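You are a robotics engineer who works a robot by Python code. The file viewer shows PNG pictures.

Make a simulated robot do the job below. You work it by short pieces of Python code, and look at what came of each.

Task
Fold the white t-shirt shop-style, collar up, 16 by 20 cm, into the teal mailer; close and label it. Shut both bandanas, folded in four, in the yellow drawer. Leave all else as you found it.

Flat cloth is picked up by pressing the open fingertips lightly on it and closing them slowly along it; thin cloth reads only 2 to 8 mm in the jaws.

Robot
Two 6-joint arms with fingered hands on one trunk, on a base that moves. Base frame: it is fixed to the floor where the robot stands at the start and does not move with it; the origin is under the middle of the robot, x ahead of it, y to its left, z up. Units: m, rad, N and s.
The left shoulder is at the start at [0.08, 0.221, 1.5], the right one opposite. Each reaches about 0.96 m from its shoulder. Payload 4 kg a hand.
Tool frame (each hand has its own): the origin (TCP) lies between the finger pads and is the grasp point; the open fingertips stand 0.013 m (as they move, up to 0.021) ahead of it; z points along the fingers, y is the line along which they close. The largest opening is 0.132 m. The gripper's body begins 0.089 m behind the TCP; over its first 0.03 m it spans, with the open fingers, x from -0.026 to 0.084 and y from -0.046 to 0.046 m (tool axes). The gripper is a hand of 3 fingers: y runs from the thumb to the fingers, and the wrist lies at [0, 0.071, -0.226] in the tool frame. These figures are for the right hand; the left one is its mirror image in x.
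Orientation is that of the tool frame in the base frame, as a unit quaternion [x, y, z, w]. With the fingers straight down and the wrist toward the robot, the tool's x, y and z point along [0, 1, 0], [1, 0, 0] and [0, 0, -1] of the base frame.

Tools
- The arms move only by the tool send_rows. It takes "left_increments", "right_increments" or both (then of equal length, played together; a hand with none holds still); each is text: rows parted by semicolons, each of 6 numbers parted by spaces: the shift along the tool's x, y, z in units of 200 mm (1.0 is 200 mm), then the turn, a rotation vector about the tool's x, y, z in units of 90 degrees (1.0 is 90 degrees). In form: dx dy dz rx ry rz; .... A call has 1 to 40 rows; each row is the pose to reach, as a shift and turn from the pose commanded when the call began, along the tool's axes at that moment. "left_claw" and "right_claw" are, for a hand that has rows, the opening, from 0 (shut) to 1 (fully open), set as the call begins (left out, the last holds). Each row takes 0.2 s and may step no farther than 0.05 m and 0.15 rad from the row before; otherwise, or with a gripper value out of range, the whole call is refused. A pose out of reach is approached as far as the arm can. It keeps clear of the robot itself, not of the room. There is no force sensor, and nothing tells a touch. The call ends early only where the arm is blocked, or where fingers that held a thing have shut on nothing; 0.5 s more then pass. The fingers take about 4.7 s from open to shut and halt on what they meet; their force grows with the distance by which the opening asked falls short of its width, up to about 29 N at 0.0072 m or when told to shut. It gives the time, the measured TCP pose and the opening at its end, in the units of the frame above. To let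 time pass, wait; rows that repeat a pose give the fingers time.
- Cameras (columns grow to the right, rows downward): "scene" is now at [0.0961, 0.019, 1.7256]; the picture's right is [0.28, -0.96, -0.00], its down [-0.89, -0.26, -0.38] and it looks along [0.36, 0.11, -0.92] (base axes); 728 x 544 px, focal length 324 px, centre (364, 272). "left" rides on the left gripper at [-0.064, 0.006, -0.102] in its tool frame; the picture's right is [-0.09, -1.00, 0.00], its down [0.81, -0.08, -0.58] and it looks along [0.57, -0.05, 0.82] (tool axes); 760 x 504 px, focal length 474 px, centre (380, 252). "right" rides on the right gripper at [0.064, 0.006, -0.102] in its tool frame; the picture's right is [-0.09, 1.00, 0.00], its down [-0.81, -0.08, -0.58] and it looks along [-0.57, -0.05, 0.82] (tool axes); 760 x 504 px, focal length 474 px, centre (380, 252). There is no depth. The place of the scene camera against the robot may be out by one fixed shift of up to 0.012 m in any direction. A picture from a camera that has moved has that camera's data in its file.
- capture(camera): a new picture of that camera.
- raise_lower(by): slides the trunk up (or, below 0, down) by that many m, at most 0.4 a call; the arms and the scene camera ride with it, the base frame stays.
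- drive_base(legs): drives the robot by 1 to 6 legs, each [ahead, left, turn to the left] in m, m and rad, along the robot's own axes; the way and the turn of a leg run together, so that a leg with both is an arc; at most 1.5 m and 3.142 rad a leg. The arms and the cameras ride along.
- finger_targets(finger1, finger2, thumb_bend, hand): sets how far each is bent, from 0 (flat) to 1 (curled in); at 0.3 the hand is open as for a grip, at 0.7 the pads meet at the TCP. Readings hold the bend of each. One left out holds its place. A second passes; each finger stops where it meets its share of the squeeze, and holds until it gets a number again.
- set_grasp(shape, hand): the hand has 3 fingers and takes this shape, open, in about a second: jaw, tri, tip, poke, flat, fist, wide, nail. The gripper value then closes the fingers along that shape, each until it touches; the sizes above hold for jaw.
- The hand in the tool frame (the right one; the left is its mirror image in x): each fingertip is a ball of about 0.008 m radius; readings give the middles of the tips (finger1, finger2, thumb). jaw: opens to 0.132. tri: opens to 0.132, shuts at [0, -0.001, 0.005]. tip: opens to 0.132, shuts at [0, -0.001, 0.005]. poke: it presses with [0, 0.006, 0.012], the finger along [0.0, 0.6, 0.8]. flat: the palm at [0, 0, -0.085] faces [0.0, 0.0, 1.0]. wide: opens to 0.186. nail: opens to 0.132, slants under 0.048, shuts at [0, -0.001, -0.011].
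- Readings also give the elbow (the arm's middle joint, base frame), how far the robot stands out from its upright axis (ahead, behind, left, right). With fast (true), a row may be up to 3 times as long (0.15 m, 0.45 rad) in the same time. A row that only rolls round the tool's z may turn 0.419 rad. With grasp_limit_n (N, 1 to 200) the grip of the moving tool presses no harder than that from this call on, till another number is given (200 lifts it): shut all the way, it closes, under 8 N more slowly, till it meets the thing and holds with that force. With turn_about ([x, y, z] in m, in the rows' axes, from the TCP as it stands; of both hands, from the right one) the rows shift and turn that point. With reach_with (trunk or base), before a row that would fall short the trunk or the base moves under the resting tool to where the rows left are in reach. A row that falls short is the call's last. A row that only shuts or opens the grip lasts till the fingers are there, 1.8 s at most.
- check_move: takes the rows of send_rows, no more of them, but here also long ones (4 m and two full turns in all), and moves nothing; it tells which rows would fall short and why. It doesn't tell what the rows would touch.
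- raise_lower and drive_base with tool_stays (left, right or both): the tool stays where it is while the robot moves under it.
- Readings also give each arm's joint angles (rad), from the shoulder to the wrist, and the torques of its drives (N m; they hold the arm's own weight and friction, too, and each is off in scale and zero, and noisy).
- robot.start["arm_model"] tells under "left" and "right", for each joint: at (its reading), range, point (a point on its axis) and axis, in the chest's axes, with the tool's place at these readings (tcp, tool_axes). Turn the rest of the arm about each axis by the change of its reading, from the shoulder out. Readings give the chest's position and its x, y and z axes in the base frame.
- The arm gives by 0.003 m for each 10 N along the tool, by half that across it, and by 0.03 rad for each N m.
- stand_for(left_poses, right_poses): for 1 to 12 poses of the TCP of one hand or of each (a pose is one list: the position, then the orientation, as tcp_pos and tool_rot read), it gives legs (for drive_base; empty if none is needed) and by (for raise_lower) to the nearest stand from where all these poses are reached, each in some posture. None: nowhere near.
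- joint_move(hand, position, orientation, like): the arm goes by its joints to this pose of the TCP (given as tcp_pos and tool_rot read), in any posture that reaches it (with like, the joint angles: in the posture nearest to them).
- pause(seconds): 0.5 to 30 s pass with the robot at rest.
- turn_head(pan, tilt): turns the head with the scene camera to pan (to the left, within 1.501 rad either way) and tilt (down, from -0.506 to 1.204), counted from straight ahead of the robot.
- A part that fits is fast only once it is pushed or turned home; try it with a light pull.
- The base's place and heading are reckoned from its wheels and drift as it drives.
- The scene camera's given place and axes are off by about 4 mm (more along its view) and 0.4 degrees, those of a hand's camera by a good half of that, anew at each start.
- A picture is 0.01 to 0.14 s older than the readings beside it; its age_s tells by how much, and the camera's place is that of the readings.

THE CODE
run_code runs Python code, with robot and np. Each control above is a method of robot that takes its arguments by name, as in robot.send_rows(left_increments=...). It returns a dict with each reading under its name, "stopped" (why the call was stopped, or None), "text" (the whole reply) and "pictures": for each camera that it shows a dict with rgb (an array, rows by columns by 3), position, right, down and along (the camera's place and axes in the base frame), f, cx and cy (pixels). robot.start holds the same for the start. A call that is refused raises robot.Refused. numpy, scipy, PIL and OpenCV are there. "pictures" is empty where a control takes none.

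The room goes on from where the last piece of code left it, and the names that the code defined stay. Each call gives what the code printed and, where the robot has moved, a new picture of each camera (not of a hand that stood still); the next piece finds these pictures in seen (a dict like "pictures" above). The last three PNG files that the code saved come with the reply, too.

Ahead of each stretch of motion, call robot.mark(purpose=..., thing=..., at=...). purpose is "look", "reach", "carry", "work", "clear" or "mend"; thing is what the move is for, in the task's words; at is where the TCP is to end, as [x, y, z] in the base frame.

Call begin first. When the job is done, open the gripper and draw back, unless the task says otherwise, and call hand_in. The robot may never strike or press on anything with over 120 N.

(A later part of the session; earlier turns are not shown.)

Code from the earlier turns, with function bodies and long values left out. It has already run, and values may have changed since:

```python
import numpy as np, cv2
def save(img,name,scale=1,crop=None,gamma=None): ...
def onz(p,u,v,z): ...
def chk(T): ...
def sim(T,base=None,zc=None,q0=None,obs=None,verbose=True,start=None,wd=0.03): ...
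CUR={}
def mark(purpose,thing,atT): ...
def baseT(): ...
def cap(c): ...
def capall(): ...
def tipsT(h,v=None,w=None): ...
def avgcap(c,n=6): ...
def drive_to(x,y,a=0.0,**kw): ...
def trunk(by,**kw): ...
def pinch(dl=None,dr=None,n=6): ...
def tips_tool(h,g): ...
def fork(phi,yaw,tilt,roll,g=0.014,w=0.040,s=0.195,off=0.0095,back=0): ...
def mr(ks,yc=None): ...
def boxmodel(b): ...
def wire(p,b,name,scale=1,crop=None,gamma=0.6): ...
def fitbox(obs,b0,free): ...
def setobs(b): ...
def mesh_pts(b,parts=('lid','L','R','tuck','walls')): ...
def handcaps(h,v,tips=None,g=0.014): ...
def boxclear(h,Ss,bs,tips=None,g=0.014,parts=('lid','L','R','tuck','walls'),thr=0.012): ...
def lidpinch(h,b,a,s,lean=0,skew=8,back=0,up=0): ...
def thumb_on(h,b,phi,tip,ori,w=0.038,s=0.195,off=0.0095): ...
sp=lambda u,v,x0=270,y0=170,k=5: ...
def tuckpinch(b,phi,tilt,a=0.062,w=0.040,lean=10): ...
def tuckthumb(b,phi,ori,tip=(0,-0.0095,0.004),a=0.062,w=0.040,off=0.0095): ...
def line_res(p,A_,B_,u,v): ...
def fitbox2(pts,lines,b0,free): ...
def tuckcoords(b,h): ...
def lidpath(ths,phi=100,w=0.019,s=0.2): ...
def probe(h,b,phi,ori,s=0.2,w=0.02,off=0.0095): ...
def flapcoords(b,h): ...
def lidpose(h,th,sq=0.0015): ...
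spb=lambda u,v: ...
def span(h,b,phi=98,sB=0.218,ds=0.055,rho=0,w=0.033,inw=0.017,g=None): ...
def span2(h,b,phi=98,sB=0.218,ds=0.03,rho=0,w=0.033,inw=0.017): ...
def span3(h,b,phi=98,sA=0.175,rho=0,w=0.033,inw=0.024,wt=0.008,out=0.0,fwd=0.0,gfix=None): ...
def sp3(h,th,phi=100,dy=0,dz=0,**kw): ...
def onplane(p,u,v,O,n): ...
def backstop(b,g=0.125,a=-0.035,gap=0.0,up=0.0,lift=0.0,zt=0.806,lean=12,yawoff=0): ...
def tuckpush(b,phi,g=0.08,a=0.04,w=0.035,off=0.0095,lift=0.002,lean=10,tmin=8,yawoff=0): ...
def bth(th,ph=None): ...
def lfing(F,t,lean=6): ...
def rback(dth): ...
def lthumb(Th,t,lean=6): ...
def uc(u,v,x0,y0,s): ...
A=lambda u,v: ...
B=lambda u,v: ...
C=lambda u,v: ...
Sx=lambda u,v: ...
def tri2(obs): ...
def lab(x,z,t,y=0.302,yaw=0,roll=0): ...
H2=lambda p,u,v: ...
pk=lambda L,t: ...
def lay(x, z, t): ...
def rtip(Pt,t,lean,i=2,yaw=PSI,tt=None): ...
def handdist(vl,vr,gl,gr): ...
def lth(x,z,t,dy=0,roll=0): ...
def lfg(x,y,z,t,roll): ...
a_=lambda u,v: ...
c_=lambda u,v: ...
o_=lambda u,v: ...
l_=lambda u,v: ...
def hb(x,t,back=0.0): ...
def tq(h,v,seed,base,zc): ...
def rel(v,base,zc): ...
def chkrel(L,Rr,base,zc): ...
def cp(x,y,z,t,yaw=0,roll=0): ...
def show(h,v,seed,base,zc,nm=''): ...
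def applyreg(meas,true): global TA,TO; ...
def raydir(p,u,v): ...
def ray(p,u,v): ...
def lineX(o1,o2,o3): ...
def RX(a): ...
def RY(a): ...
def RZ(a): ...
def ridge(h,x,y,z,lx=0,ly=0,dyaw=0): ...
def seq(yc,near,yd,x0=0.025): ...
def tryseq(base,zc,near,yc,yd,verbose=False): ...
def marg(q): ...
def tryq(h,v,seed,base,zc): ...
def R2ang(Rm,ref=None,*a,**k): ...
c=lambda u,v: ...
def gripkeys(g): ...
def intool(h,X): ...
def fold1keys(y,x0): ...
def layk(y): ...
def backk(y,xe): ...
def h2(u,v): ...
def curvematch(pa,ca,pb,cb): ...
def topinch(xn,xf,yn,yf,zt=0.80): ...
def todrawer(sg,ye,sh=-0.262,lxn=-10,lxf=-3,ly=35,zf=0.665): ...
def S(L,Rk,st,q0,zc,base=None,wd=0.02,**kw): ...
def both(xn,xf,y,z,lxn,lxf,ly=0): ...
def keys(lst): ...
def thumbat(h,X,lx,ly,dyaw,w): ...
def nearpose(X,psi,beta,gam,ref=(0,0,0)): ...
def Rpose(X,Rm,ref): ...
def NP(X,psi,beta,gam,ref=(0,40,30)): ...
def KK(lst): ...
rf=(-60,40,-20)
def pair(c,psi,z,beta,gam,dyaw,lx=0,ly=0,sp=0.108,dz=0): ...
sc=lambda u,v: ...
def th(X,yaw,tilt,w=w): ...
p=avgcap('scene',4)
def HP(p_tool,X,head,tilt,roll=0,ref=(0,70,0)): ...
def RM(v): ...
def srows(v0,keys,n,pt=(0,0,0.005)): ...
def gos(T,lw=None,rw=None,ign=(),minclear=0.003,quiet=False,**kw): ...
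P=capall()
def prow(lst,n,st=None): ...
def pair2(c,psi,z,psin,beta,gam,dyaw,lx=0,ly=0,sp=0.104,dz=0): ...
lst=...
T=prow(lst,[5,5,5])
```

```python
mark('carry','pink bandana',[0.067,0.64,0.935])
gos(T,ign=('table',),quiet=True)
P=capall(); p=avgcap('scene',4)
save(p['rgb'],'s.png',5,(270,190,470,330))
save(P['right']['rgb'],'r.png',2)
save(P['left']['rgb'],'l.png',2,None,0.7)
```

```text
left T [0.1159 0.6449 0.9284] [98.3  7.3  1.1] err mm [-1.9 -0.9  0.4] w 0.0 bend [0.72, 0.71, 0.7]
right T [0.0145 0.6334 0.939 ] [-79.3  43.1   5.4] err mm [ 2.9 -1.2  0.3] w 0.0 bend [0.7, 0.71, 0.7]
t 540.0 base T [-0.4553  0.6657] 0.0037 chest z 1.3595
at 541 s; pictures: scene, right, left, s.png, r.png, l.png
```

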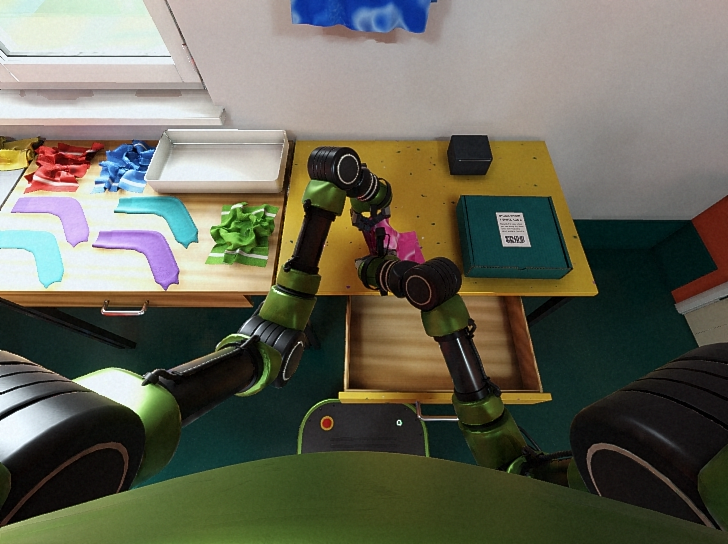

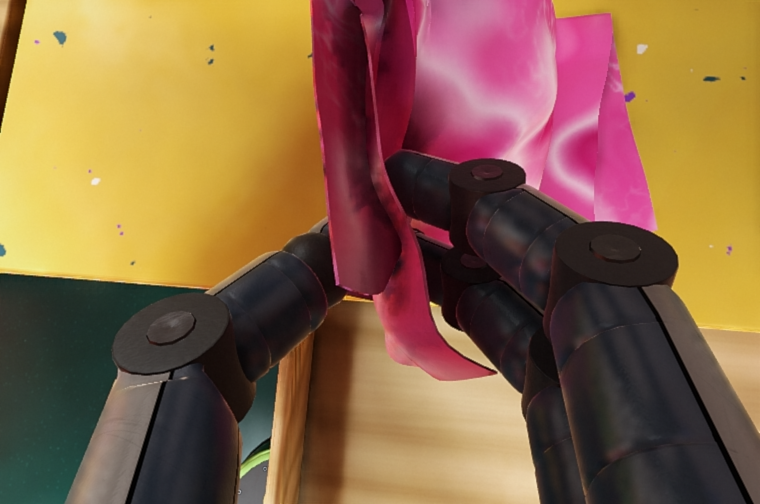

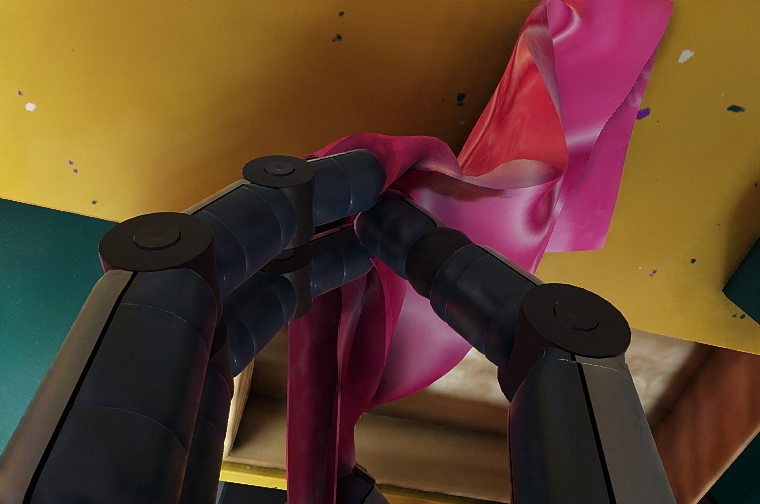

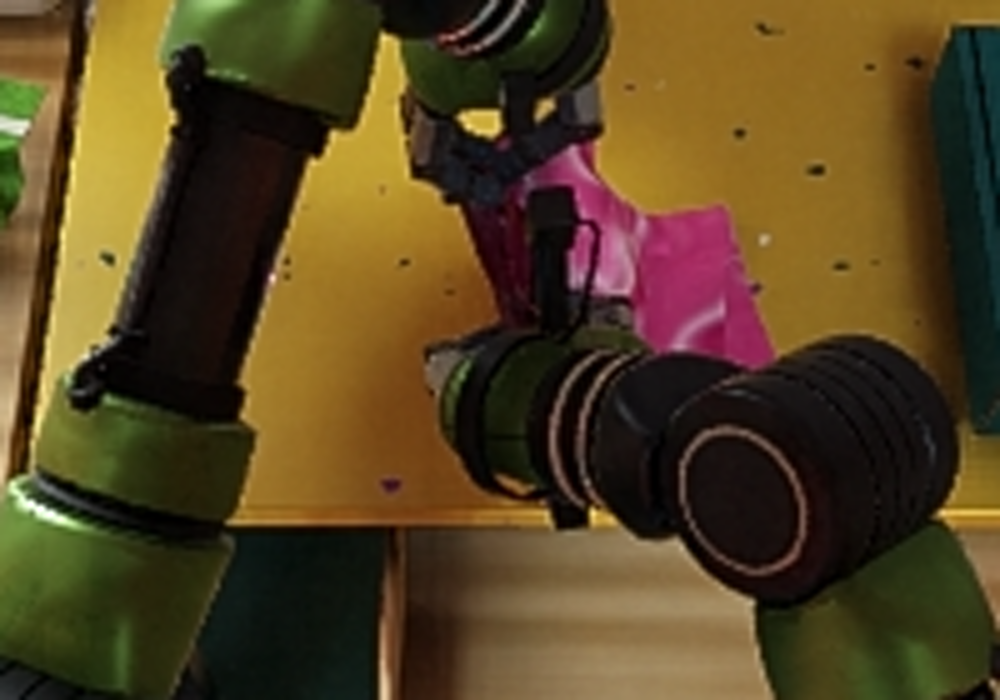

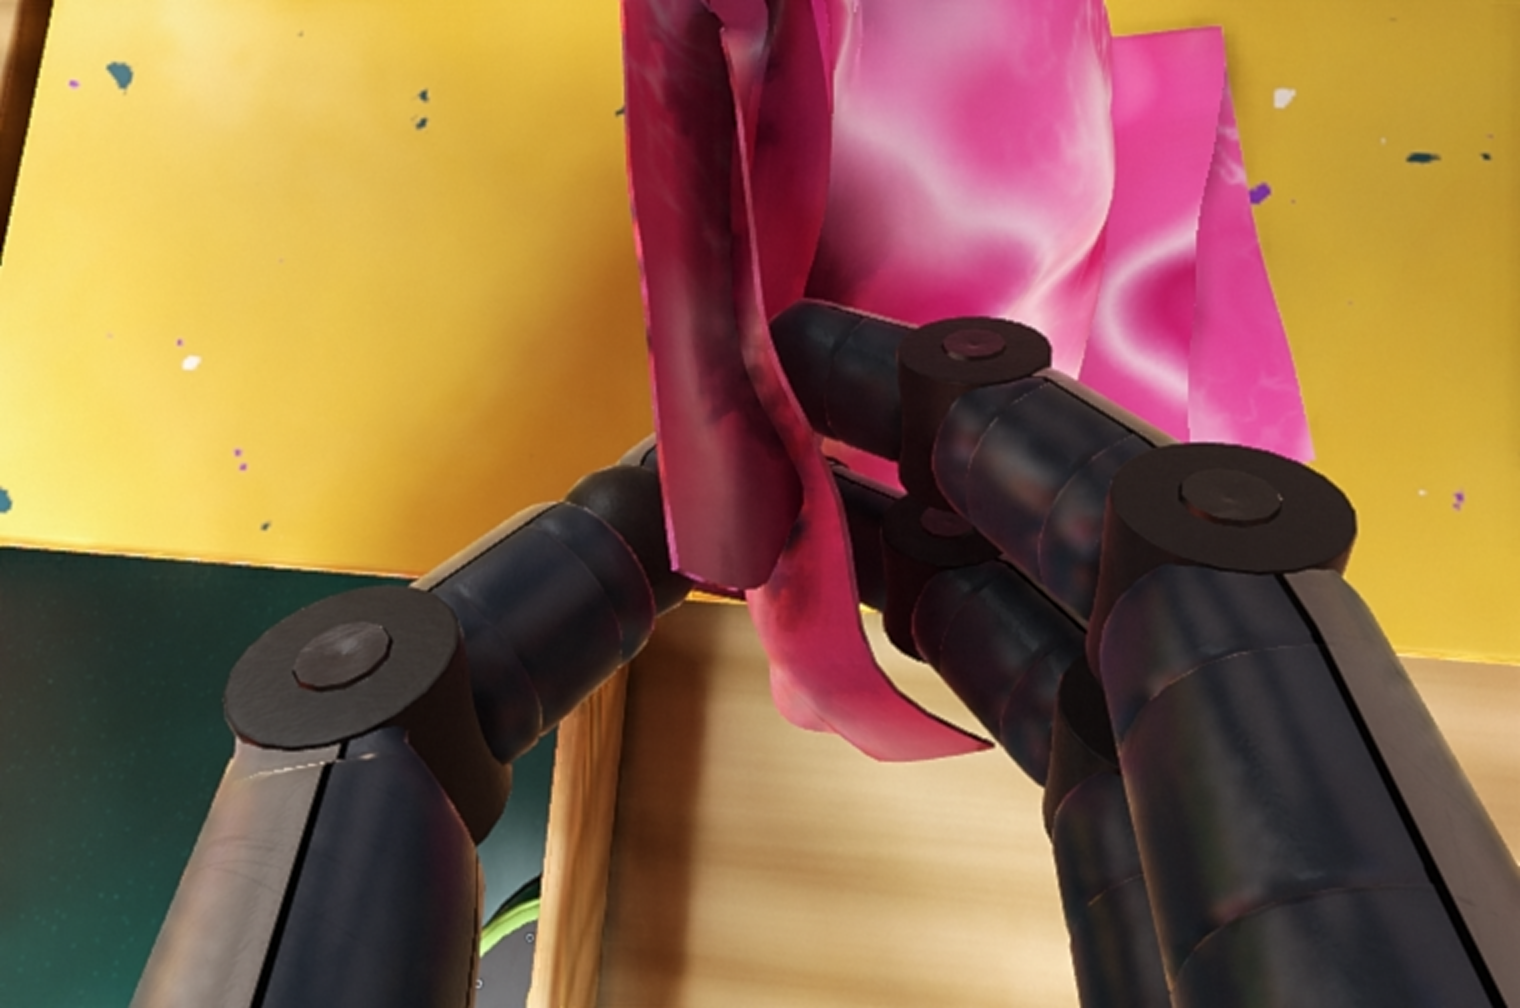

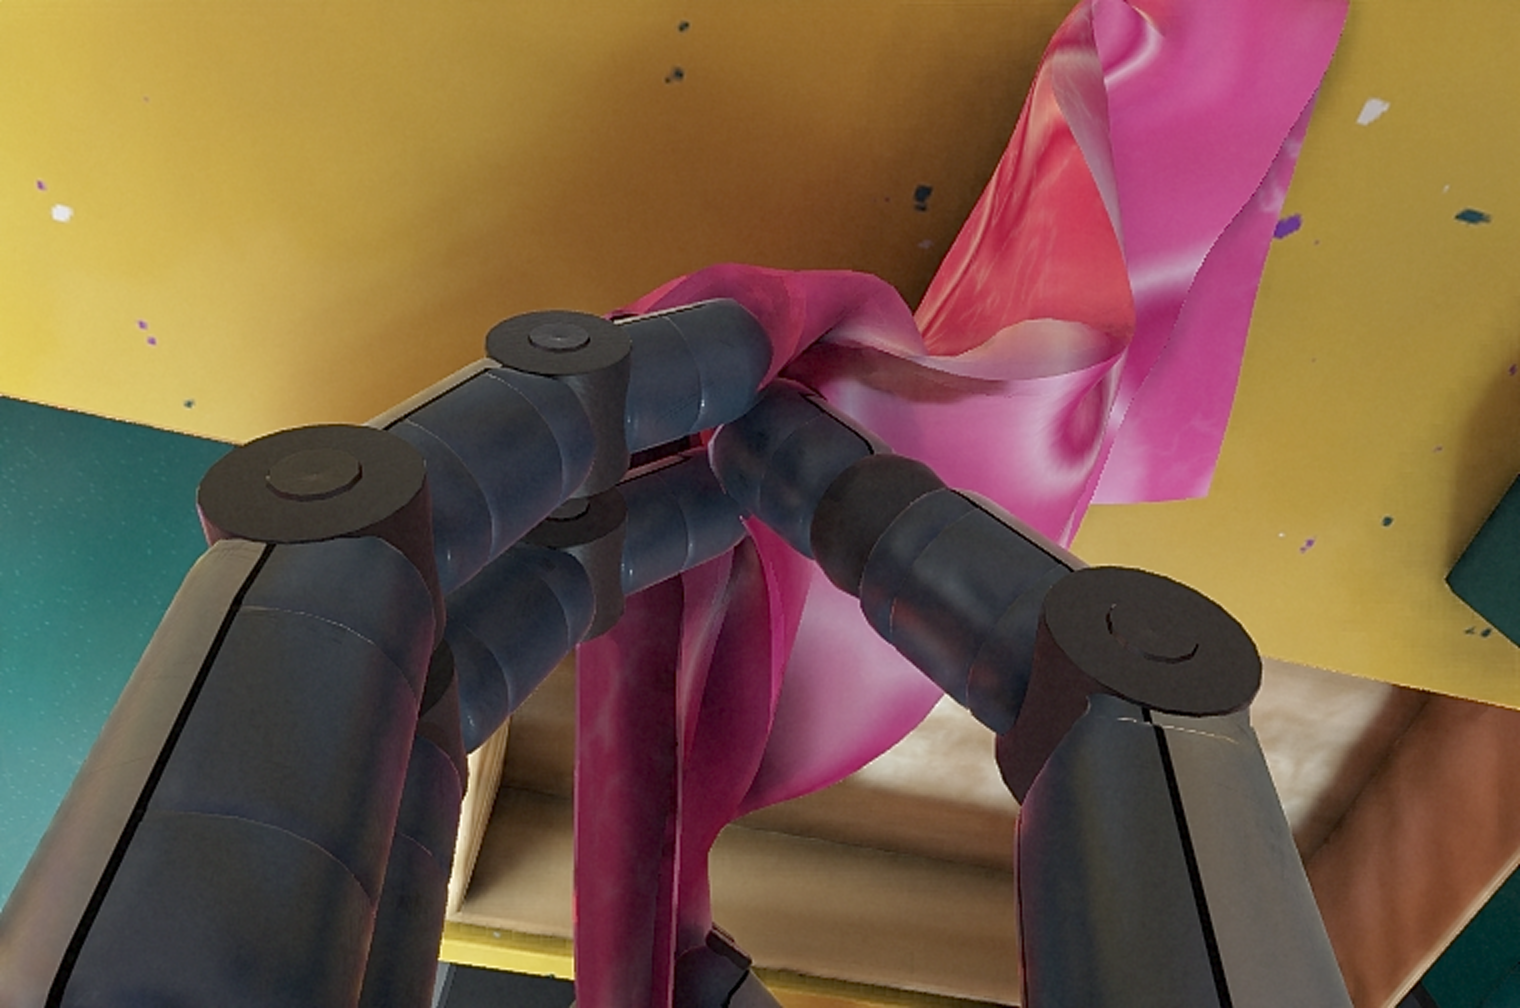

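```python
lst=[pair2((0.018,0.635),3,0.94,4,90,47,4,-9,0,sp=0.098,dz=-0.012)]
T=prow(lst,[2]); gos(T,quiet=True)
mark('carry','pink bandana',[0.067,0.64,1.10])
trunk(0.16)
P=capall(); p=avgcap('scene',4)
save(p['rgb'],'s.png',5,(270,190,470,330))
save(P['right']['rgb'],'r.png',2)
save(P['left']['rgb'],'l.png',2,None,0.7)
```

```text
left T [0.1148 0.6394 0.9337] [94.   8.6  0.7] err mm [-0.3 -0.7  0.8] w 0.0 bend [0.71, 0.71, 0.7]
right T [0.0157 0.6336 0.9444] [-84.4  42.9   4. ] err mm [ 1.1 -1.2  0.7] w 0.0 bend [0.7, 0.71, 0.7]
t 542.4 base T [-0.4553  0.6657] 0.0037 chest z 1.3596
left T [0.1148 0.6392 1.093 ] [93.9  8.6  0.6] err mm [0. 0. 0.] w 0.0 bend [0.71, 0.71, 0.7]
right T [0.0155 0.6339 1.1034] [-84.4  43.    4. ] err mm [0. 0. 0.] w 0.0 bend [0.7, 0.71, 0.7]
t 544.8 base T [-0.4553  0.6657] 0.0037 chest z 1.5194
at 546 s; pictures: scene, right, left, s.png, r.png, l.png
```

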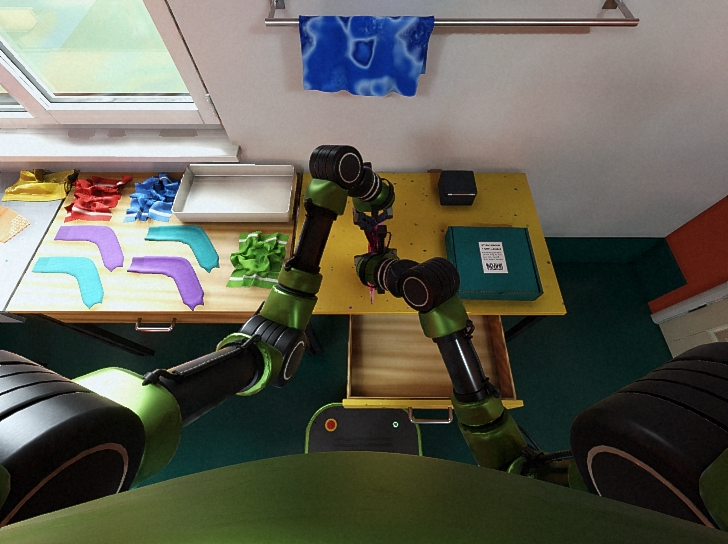

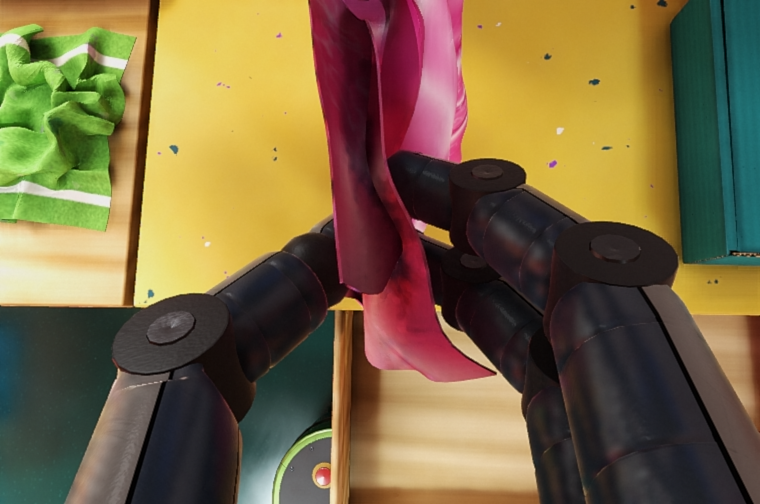

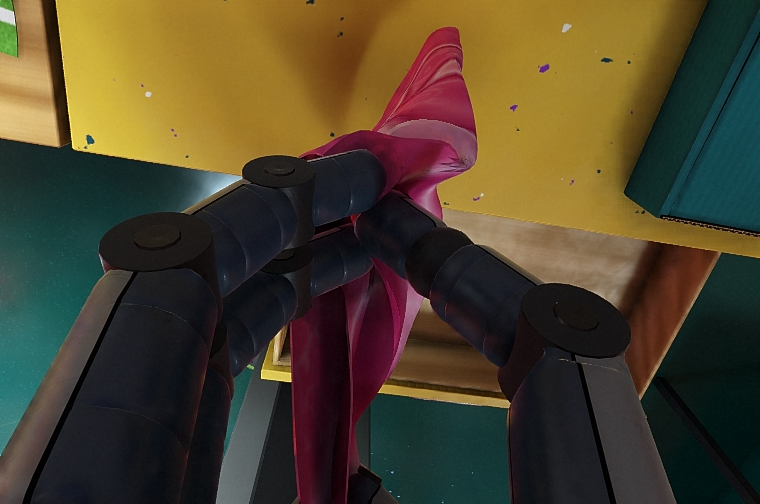

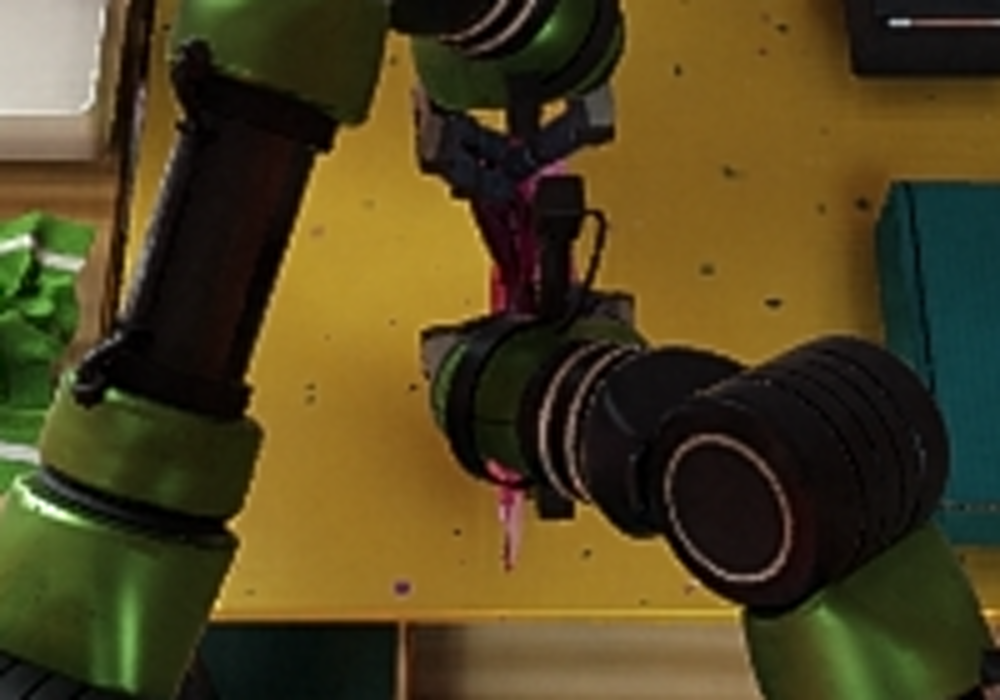

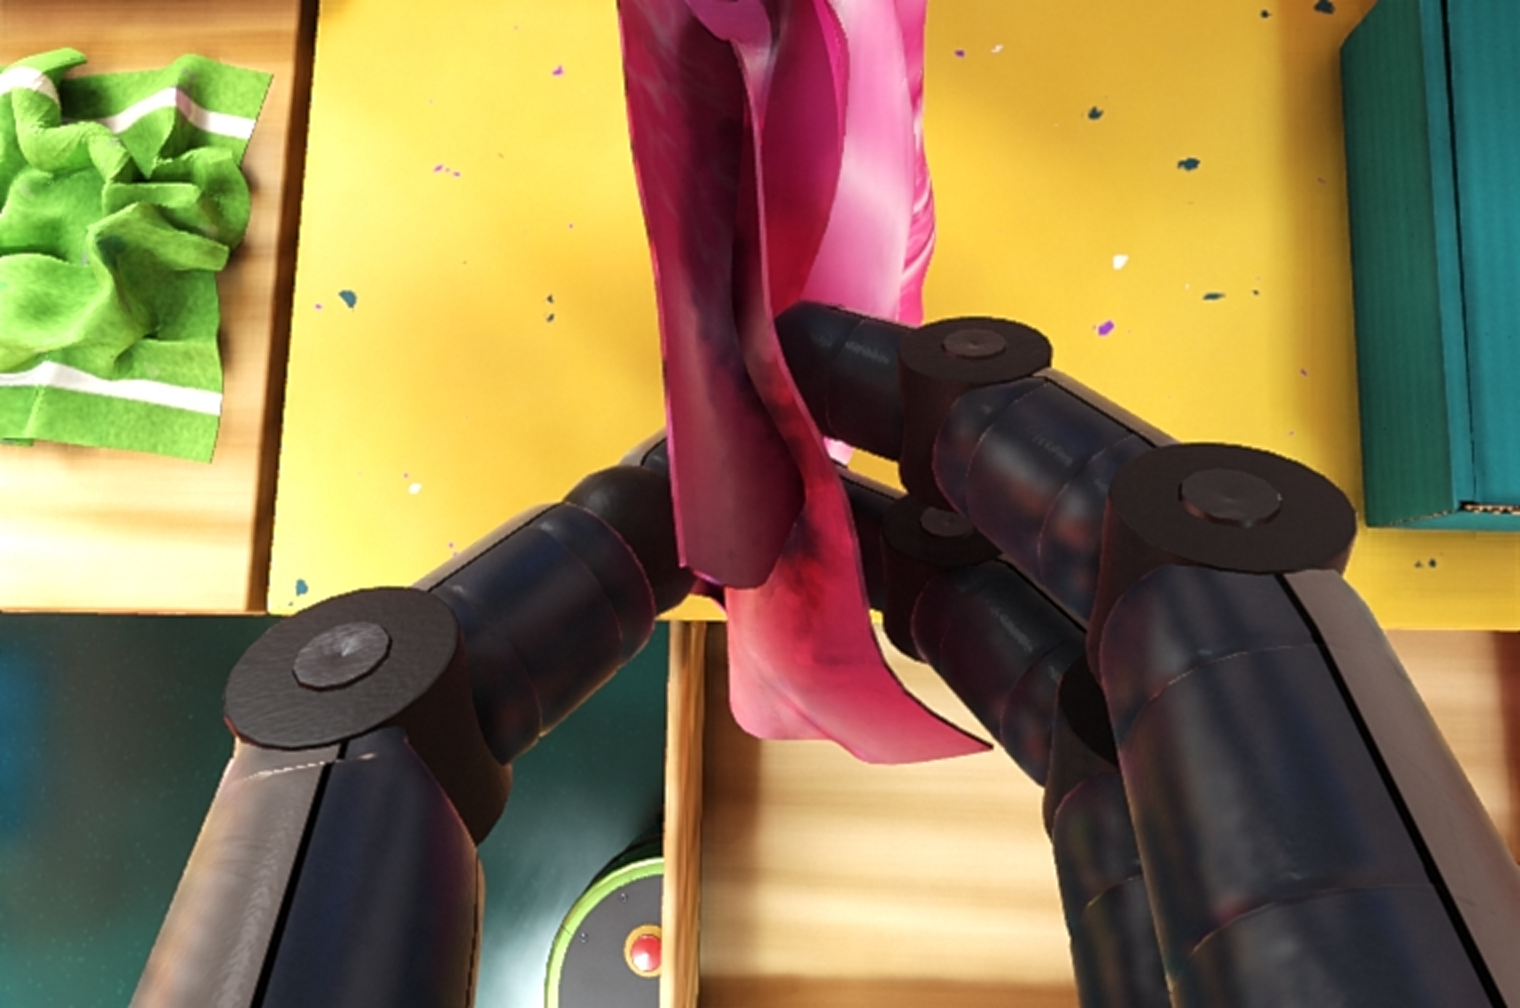

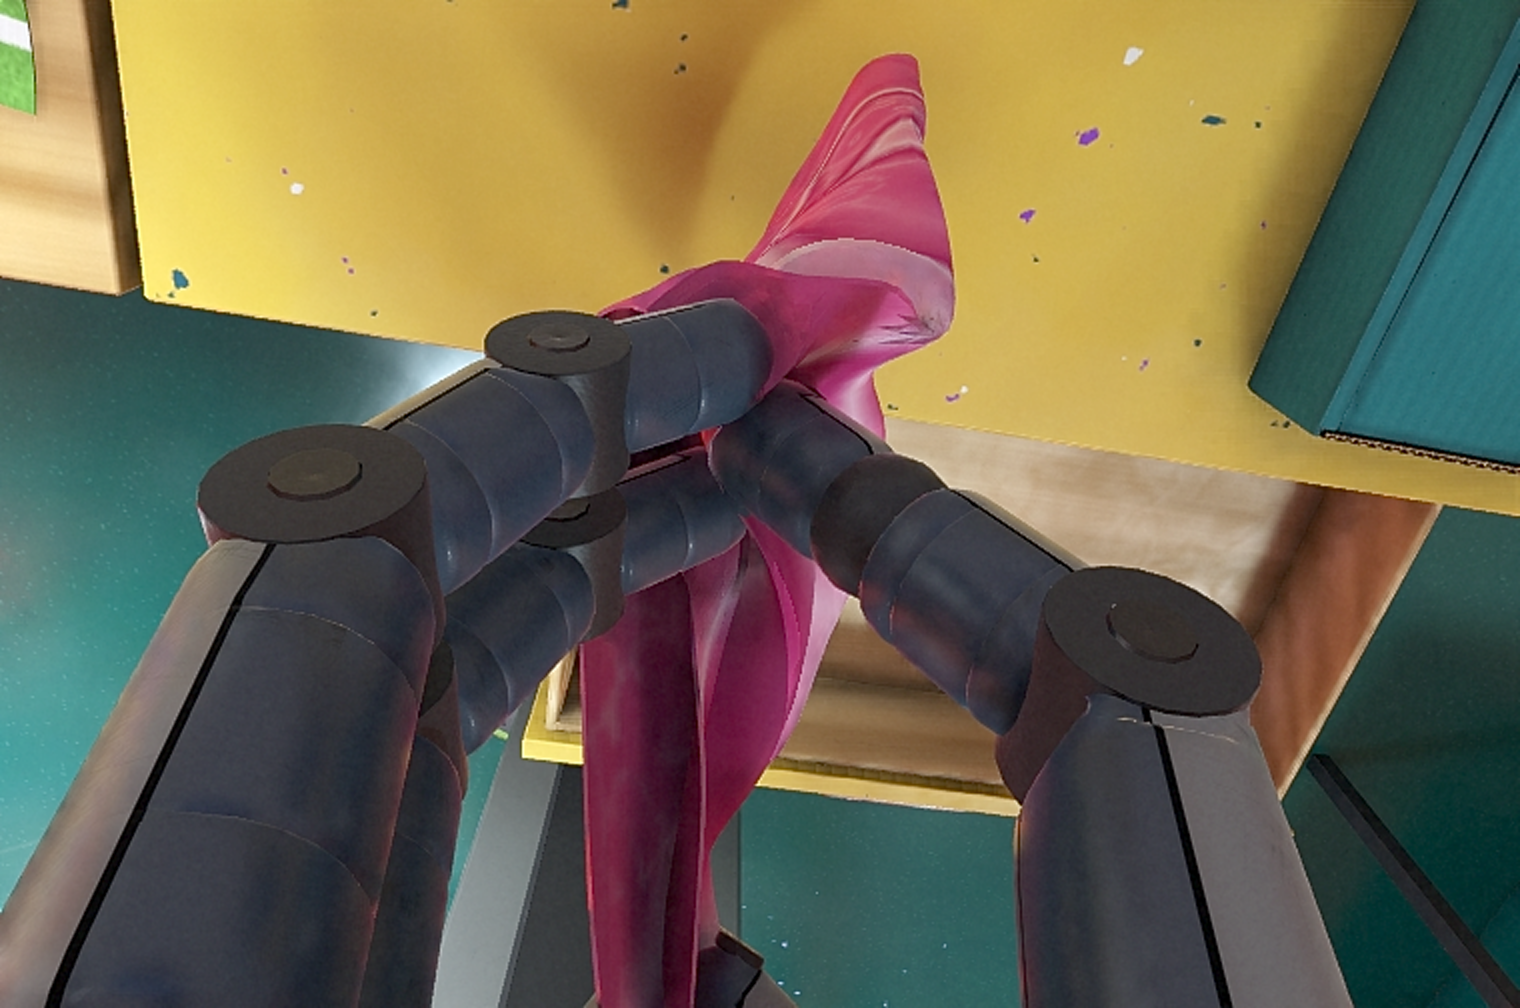

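```python
pl,pr=P['left'],P['right']
for z in(0.79,0.805,0.82):
    print(z,'near bottom',np.round(onz(p,*uc(510,570,270,190,5),z),3),'far bottom',np.round(onz(pl,*h2(900,55),z),3))
def ch(base,zc0,sp=0.098,xn=-0.195,ye=0.62,dzt=-0.09,verbose=True):
    b0=np.array(baseT()); d=np.array([base[0]-b0[0],base[1]-b0[1],0,0,0,0])
    st={h:CUR[h]+d for h in CUR}
    lst=[pair2((xn+0.03,ye),0,1.095,0,90,47,0,-16,0,sp=sp,dz=-0.012),pair2((xn+0.005,ye),0,1.06,0,90,50,0,-15,0,sp=sp,dz=-0.012)]
    T=prow(lst,[5,3],st); q,res,m=sim(T,base=np.array(base),zc=zc0,start=st,wd=0)
    st={h:T[h][-1]+[0,0,dzt,0,0,0] for h in T}
    lst=[pair2((xn+0.003,ye-0.025),0,0.93,0,95,54,0,-12,-3,sp=sp,dz=-0.012),pair2((xn,ye-0.09),0,0.868,0,97,58,0,-9,-4,sp=sp,dz=-0.012),pair2((xn,ye-0.16),0,0.80,0,92,64,0,-6,-2,sp=sp,dz=-0.01),pair2((xn,ye-0.10),0,0.725,0,72,72,0,-2,16,sp=sp,dz=-0.006),pair2((xn,ye-0.035),0,0.672,0,57,78,0,0,33,sp=sp,dz=-0.003)]
    T=prow(lst,[2,4,4,5,5],st); q,res,m=sim(T,base=np.array(base),zc=zc0+dzt,q0=q,start=st,wd=0.016)
    return T
for base in([-0.4553,0.6657,0],[-0.52,0.6657,0],[-0.53,0.62,0]):
    print('=====',base); T=ch(base,1.5194)
```

```text
0.79 near bottom [0.022 0.635 0.79 ] far bottom [0.166 0.583 0.79 ]
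0.805 near bottom [0.016 0.635 0.805] far bottom [0.166 0.586 0.805]
0.82 near bottom [0.01  0.636 0.82 ] far bottom [0.166 0.588 0.82 ]
===== [-0.4553, 0.6657, 0]
rows 8
  left {'err': 0.0, 'marg': 0.31, 'dq': 0.13, 'j4': 1.856, 'at': (4, 4)} q [-0.72 -0.16  0.    2.23  0.37 -1.42  2.27]
  right {'err': 0.0, 'marg': 0.0, 'dq': 0.325, 'j4': 2.378, 'at': (4, 4)} q [-1.25 -0.77  0.    2.5  -0.36 -0.85  2.67]
  clear {'arms': (0.028, 7, 'neck', 'cam')}
rows 20
  left {'err': 0.0, 'marg': 0.411, 'dq': 0.167, 'j4': 0.946, 'at': (0, 4)} q [-0.4   0.01  0.    0.95  1.54 -1.08  1.03]
  right {'err': 0.0, 'marg': 0.103, 'dq': 0.427, 'j4': 1.487, 'at': (0, 4)} q [-1.01 -0.27  0.    1.49 -0.07 -1.02  2.48]
  clear {'arms': (0.007, 19, 'neck', 'cam'), 'table': (0.013, 19, 'left', 'cam'), 'dfront': (0.005, 19, 'right', 'palm'), 'handle': (0.066, 16, 'right', 'f'), 'dleft': (0.021, 19, 'left', 'palm'), 'dfloor': (0.008, 19, 'left', 'f')}
===== [-0.52, 0.6657, 0]
rows 8
  left {'err': 0.0, 'marg': 0.394, 'dq': 0.089, 'j4': 1.815, 'at': (0, 6)} q [-0.6  -0.03  0.    2.09  0.44 -1.46  2.16]
  right {'err': 0.0, 'marg': 0.058, 'dq': 0.109, 'j4': 2.353, 'at': (4, 4)} q [-0.81 -0.65  0.    2.45  0.11 -0.87  2.09]
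  clear {'arms': (0.028, 7, 'neck', 'cam')}
rows 20
  left {'err': 0.0, 'marg': 0.547, 'dq': 0.15, 'j4': 0.67, 'at': (0, 4)} q [-0.33  0.22  0.    0.67  1.54 -1.13  0.95]
  right {'err': 0.0, 'marg': 0.15, 'dq': 0.224, 'j4': 1.4, 'at': (0, 4)} q [-0.81 -0.17  0.    1.4  -0.03 -1.02  2.27]
  clear {'arms': (0.007, 19, 'neck', 'cam'), 'table': (0.013, 19, 'left', 'cam'), 'dfront': (0.005, 19, 'right', 'palm'), 'handle': (0.066, 16, 'right', 'f'), 'dleft': (0.021, 19, 'left', 'palm'), 'dfloor': (0.008, 19, 'left', 'f')}
===== [-0.53, 0.62, 0]
rows 8
  left {'err': 0.0, 'marg': 0.38, 'dq': 0.095, 'j4': 1.821, 'at': (1, 6)} q [-0.47 -0.06  0.    2.13  0.51 -1.52  2.06]
  right {'err': 0.0, 'marg': 0.129, 'dq': 0.134, 'j4': 2.34, 'at': (4, 4)} q [-0.94 -0.51  0.    2.39 -0.02 -0.93  2.25]
  clear {'arms': (0.028, 7, 'neck', 'cam')}
rows 20
  left {'err': 0.0, 'marg': 0.501, 'dq': 0.161, 'j4': 0.683, 'at': (0, 4)} q [-0.2   0.21  0.    0.68  1.45 -1.24  0.94]
  right {'err': 0.0, 'marg': 0.207, 'dq': 0.184, 'j4': 1.295, 'at': (0, 4)} q [-0.89 -0.07  0.    1.29 -0.04 -1.03  2.35]
  clear {'arms': (0.007, 19, 'neck', 'cam'), 'table': (0.013, 19, 'left', 'cam'), 'dfront': (0.005, 19, 'right', 'palm'), 'handle': (0.066, 16, 'right', 'f'), 'dleft': (0.021, 19, 'left', 'palm'), 'dfloor': (0.008, 19, 'left', 'f')}
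at 546 s; pictures: none, as the robot has not moved
```

```python
sp=0.098
for gam,zz in((58,1.085),(66,1.085)):
    lst=[pair2((-0.075,0.628),0,1.09,0,90,(47+gam)/2,0,-12,0,sp=sp,dz=-0.018),pair2((-0.16,0.625),0,zz,0,90,gam,0,-15,0,sp=sp,dz=-0.02),pair2((-0.2,0.625),0,1.035,0,90,gam,0,-14,0,sp=sp,dz=-0.02)]
    T=prow(lst,[4,3,3]); q,res,m=sim(T,wd=0); chk(T)
```

```text
rows 10
  left {'err': 0.0, 'marg': 0.355, 'dq': 0.079, 'j4': 1.799, 'at': (6, 4)} q [-0.72 -0.21  0.    2.18  0.38 -1.34  2.24]
  right {'err': 0.005, 'marg': 0.0, 'dq': 0.125, 'j4': 2.35, 'at': (6, 4)} q [-1.14 -0.73  0.    2.47 -0.13 -0.88  2.54]
  clear {'arms': (0.009, 6, 'neck', 'cam')}
every row is in reach
left fingertips at the last pose, as now bent (base frame): [[0.154, 0.475, 1.017], [0.131, 0.473, 1.011], [0.143, 0.465, 1.015]]
right fingertips at the last pose, as now bent (base frame): [[0.055, 0.453, 1.041], [0.034, 0.452, 1.029], [0.042, 0.461, 1.037]]
rows 10
  left {'err': 0.0, 'marg': 0.355, 'dq': 0.079, 'j4': 1.799, 'at': (6, 4)} q [-0.72 -0.21  0.    2.18  0.38 -1.34  2.24]
  right {'err': 0.007, 'marg': 0.0, 'dq': 0.09, 'j4': 2.35, 'at': (6, 4)} q [-0.94 -0.68  0.    2.49  0.14 -1.03  2.34]
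  clear {'arms': (-0.009, 6, 'neck', 'cam')}
right hand would fall short: row 7 (row 7: joint 3 at its end (1 is at the shoulder); short by 0.006 m and 0.017 rad; another posture of the arm reaches the last pose; with reach_with the robot looks for a place from which the rows are in reach)
left fingertips at the last pose, as now bent (base frame): [[0.154, 0.475, 1.017], [0.131, 0.473, 1.011], [0.143, 0.465, 1.015]]
right fingertips at the last pose, as now bent (base frame): [[0.055, 0.453, 1.04], [0.033, 0.452, 1.03], [0.042, 0.462, 1.037]]
at 546 s; pictures: scene
```

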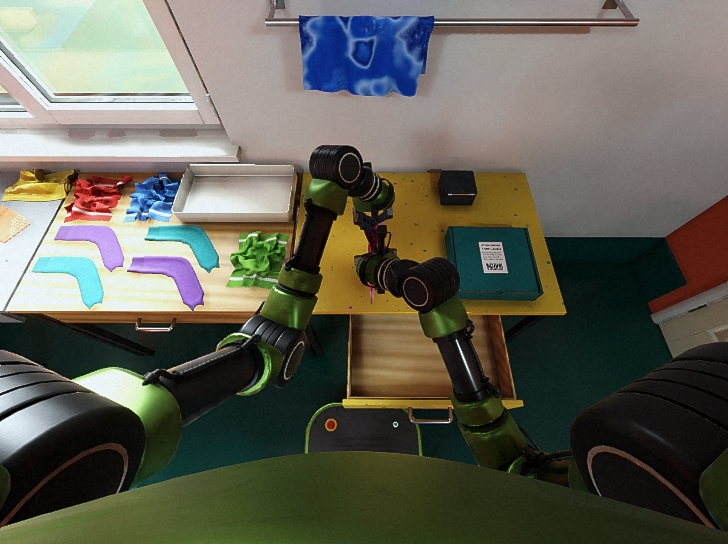

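```python
mark('carry','pink bandana',[-0.15,0.635,0.96])
drive_to(-0.53,0.655,0.0)
ye=0.637
lst=[pair2((-0.165,ye),0,1.095,0,90,48,0,-15,0,sp=sp,dz=-0.018),pair2((-0.2,ye),0,1.055,0,90,51,0,-15,0,sp=sp,dz=-0.02)]
T=prow(lst,[5,3]); chk(T); gos(T)
trunk(-0.09)
P=capall(); p=avgcap('scene',4)
save(p['rgb'],'s.png',5,(280,250,480,400))
save(P['right']['rgb'],'r.png',2)
save(P['left']['rgb'],'l.png',2,None,0.7)
```

```text
left T [0.0425 0.6259 1.0925] [93.8  8.6  0.6] err mm [0. 0. 0.] w 0.0 bend [0.71, 0.71, 0.7]
right T [-0.0564  0.6211  1.1033] [-85.   42.8   3.6] err mm [0. 0. 0.] w 0.0 bend [0.7, 0.71, 0.7]
t 547.8 base T [-0.5308  0.6519] 0.0037 chest z 1.5191
every row is in reach
left fingertips at the last pose, as now bent (base frame): [[0.149, 0.487, 1.039], [0.125, 0.484, 1.033], [0.138, 0.476, 1.037]]
right fingertips at the last pose, as now bent (base frame): [[0.052, 0.463, 1.062], [0.033, 0.462, 1.047], [0.04, 0.471, 1.056]]
rows 8
  left {'err': 0.0, 'marg': 0.389, 'dq': 0.083, 'j4': 1.8, 'at': (0, 6)} q [-0.52 -0.08  0.    2.11  0.48 -1.46  2.08]
  right {'err': 0.0, 'marg': 0.104, 'dq': 0.119, 'j4': 2.339, 'at': (4, 4)} q [-0.92 -0.57  0.    2.41  0.01 -0.91  2.24]
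  clear {'arms': (0.025, 7, 'neck', 'cam')}
left T [-0.1068  0.6366  1.0424] [90.1 14.6 -0.2] err mm [-3.5 -0.4  2.6] w 0.0 bend [0.72, 0.71, 0.7]
right T [-0.2043  0.6363  1.0585] [-89.9  39.4  -0.3] err mm [-1.2 -0.7 -0.4] w 0.0 bend [0.7, 0.71, 0.7]
t 551.0 base T [-0.5309  0.6519] 0.0037 chest z 1.5192
left T [-0.107   0.6368  0.9525] [90.1 14.6 -0.2] err mm [0. 0. 0.] w 0.0 bend [0.72, 0.71, 0.7]
right T [-0.2044  0.6365  0.9688] [-89.7  39.3  -0.1] err mm [0. 0. 0.] w 0.0 bend [0.7, 0.71, 0.7]
t 553.1 base T [-0.5309  0.6519] 0.0037 chest z 1.4292
at 553 s; pictures: scene, right, left, s.png, r.png, l.png
```

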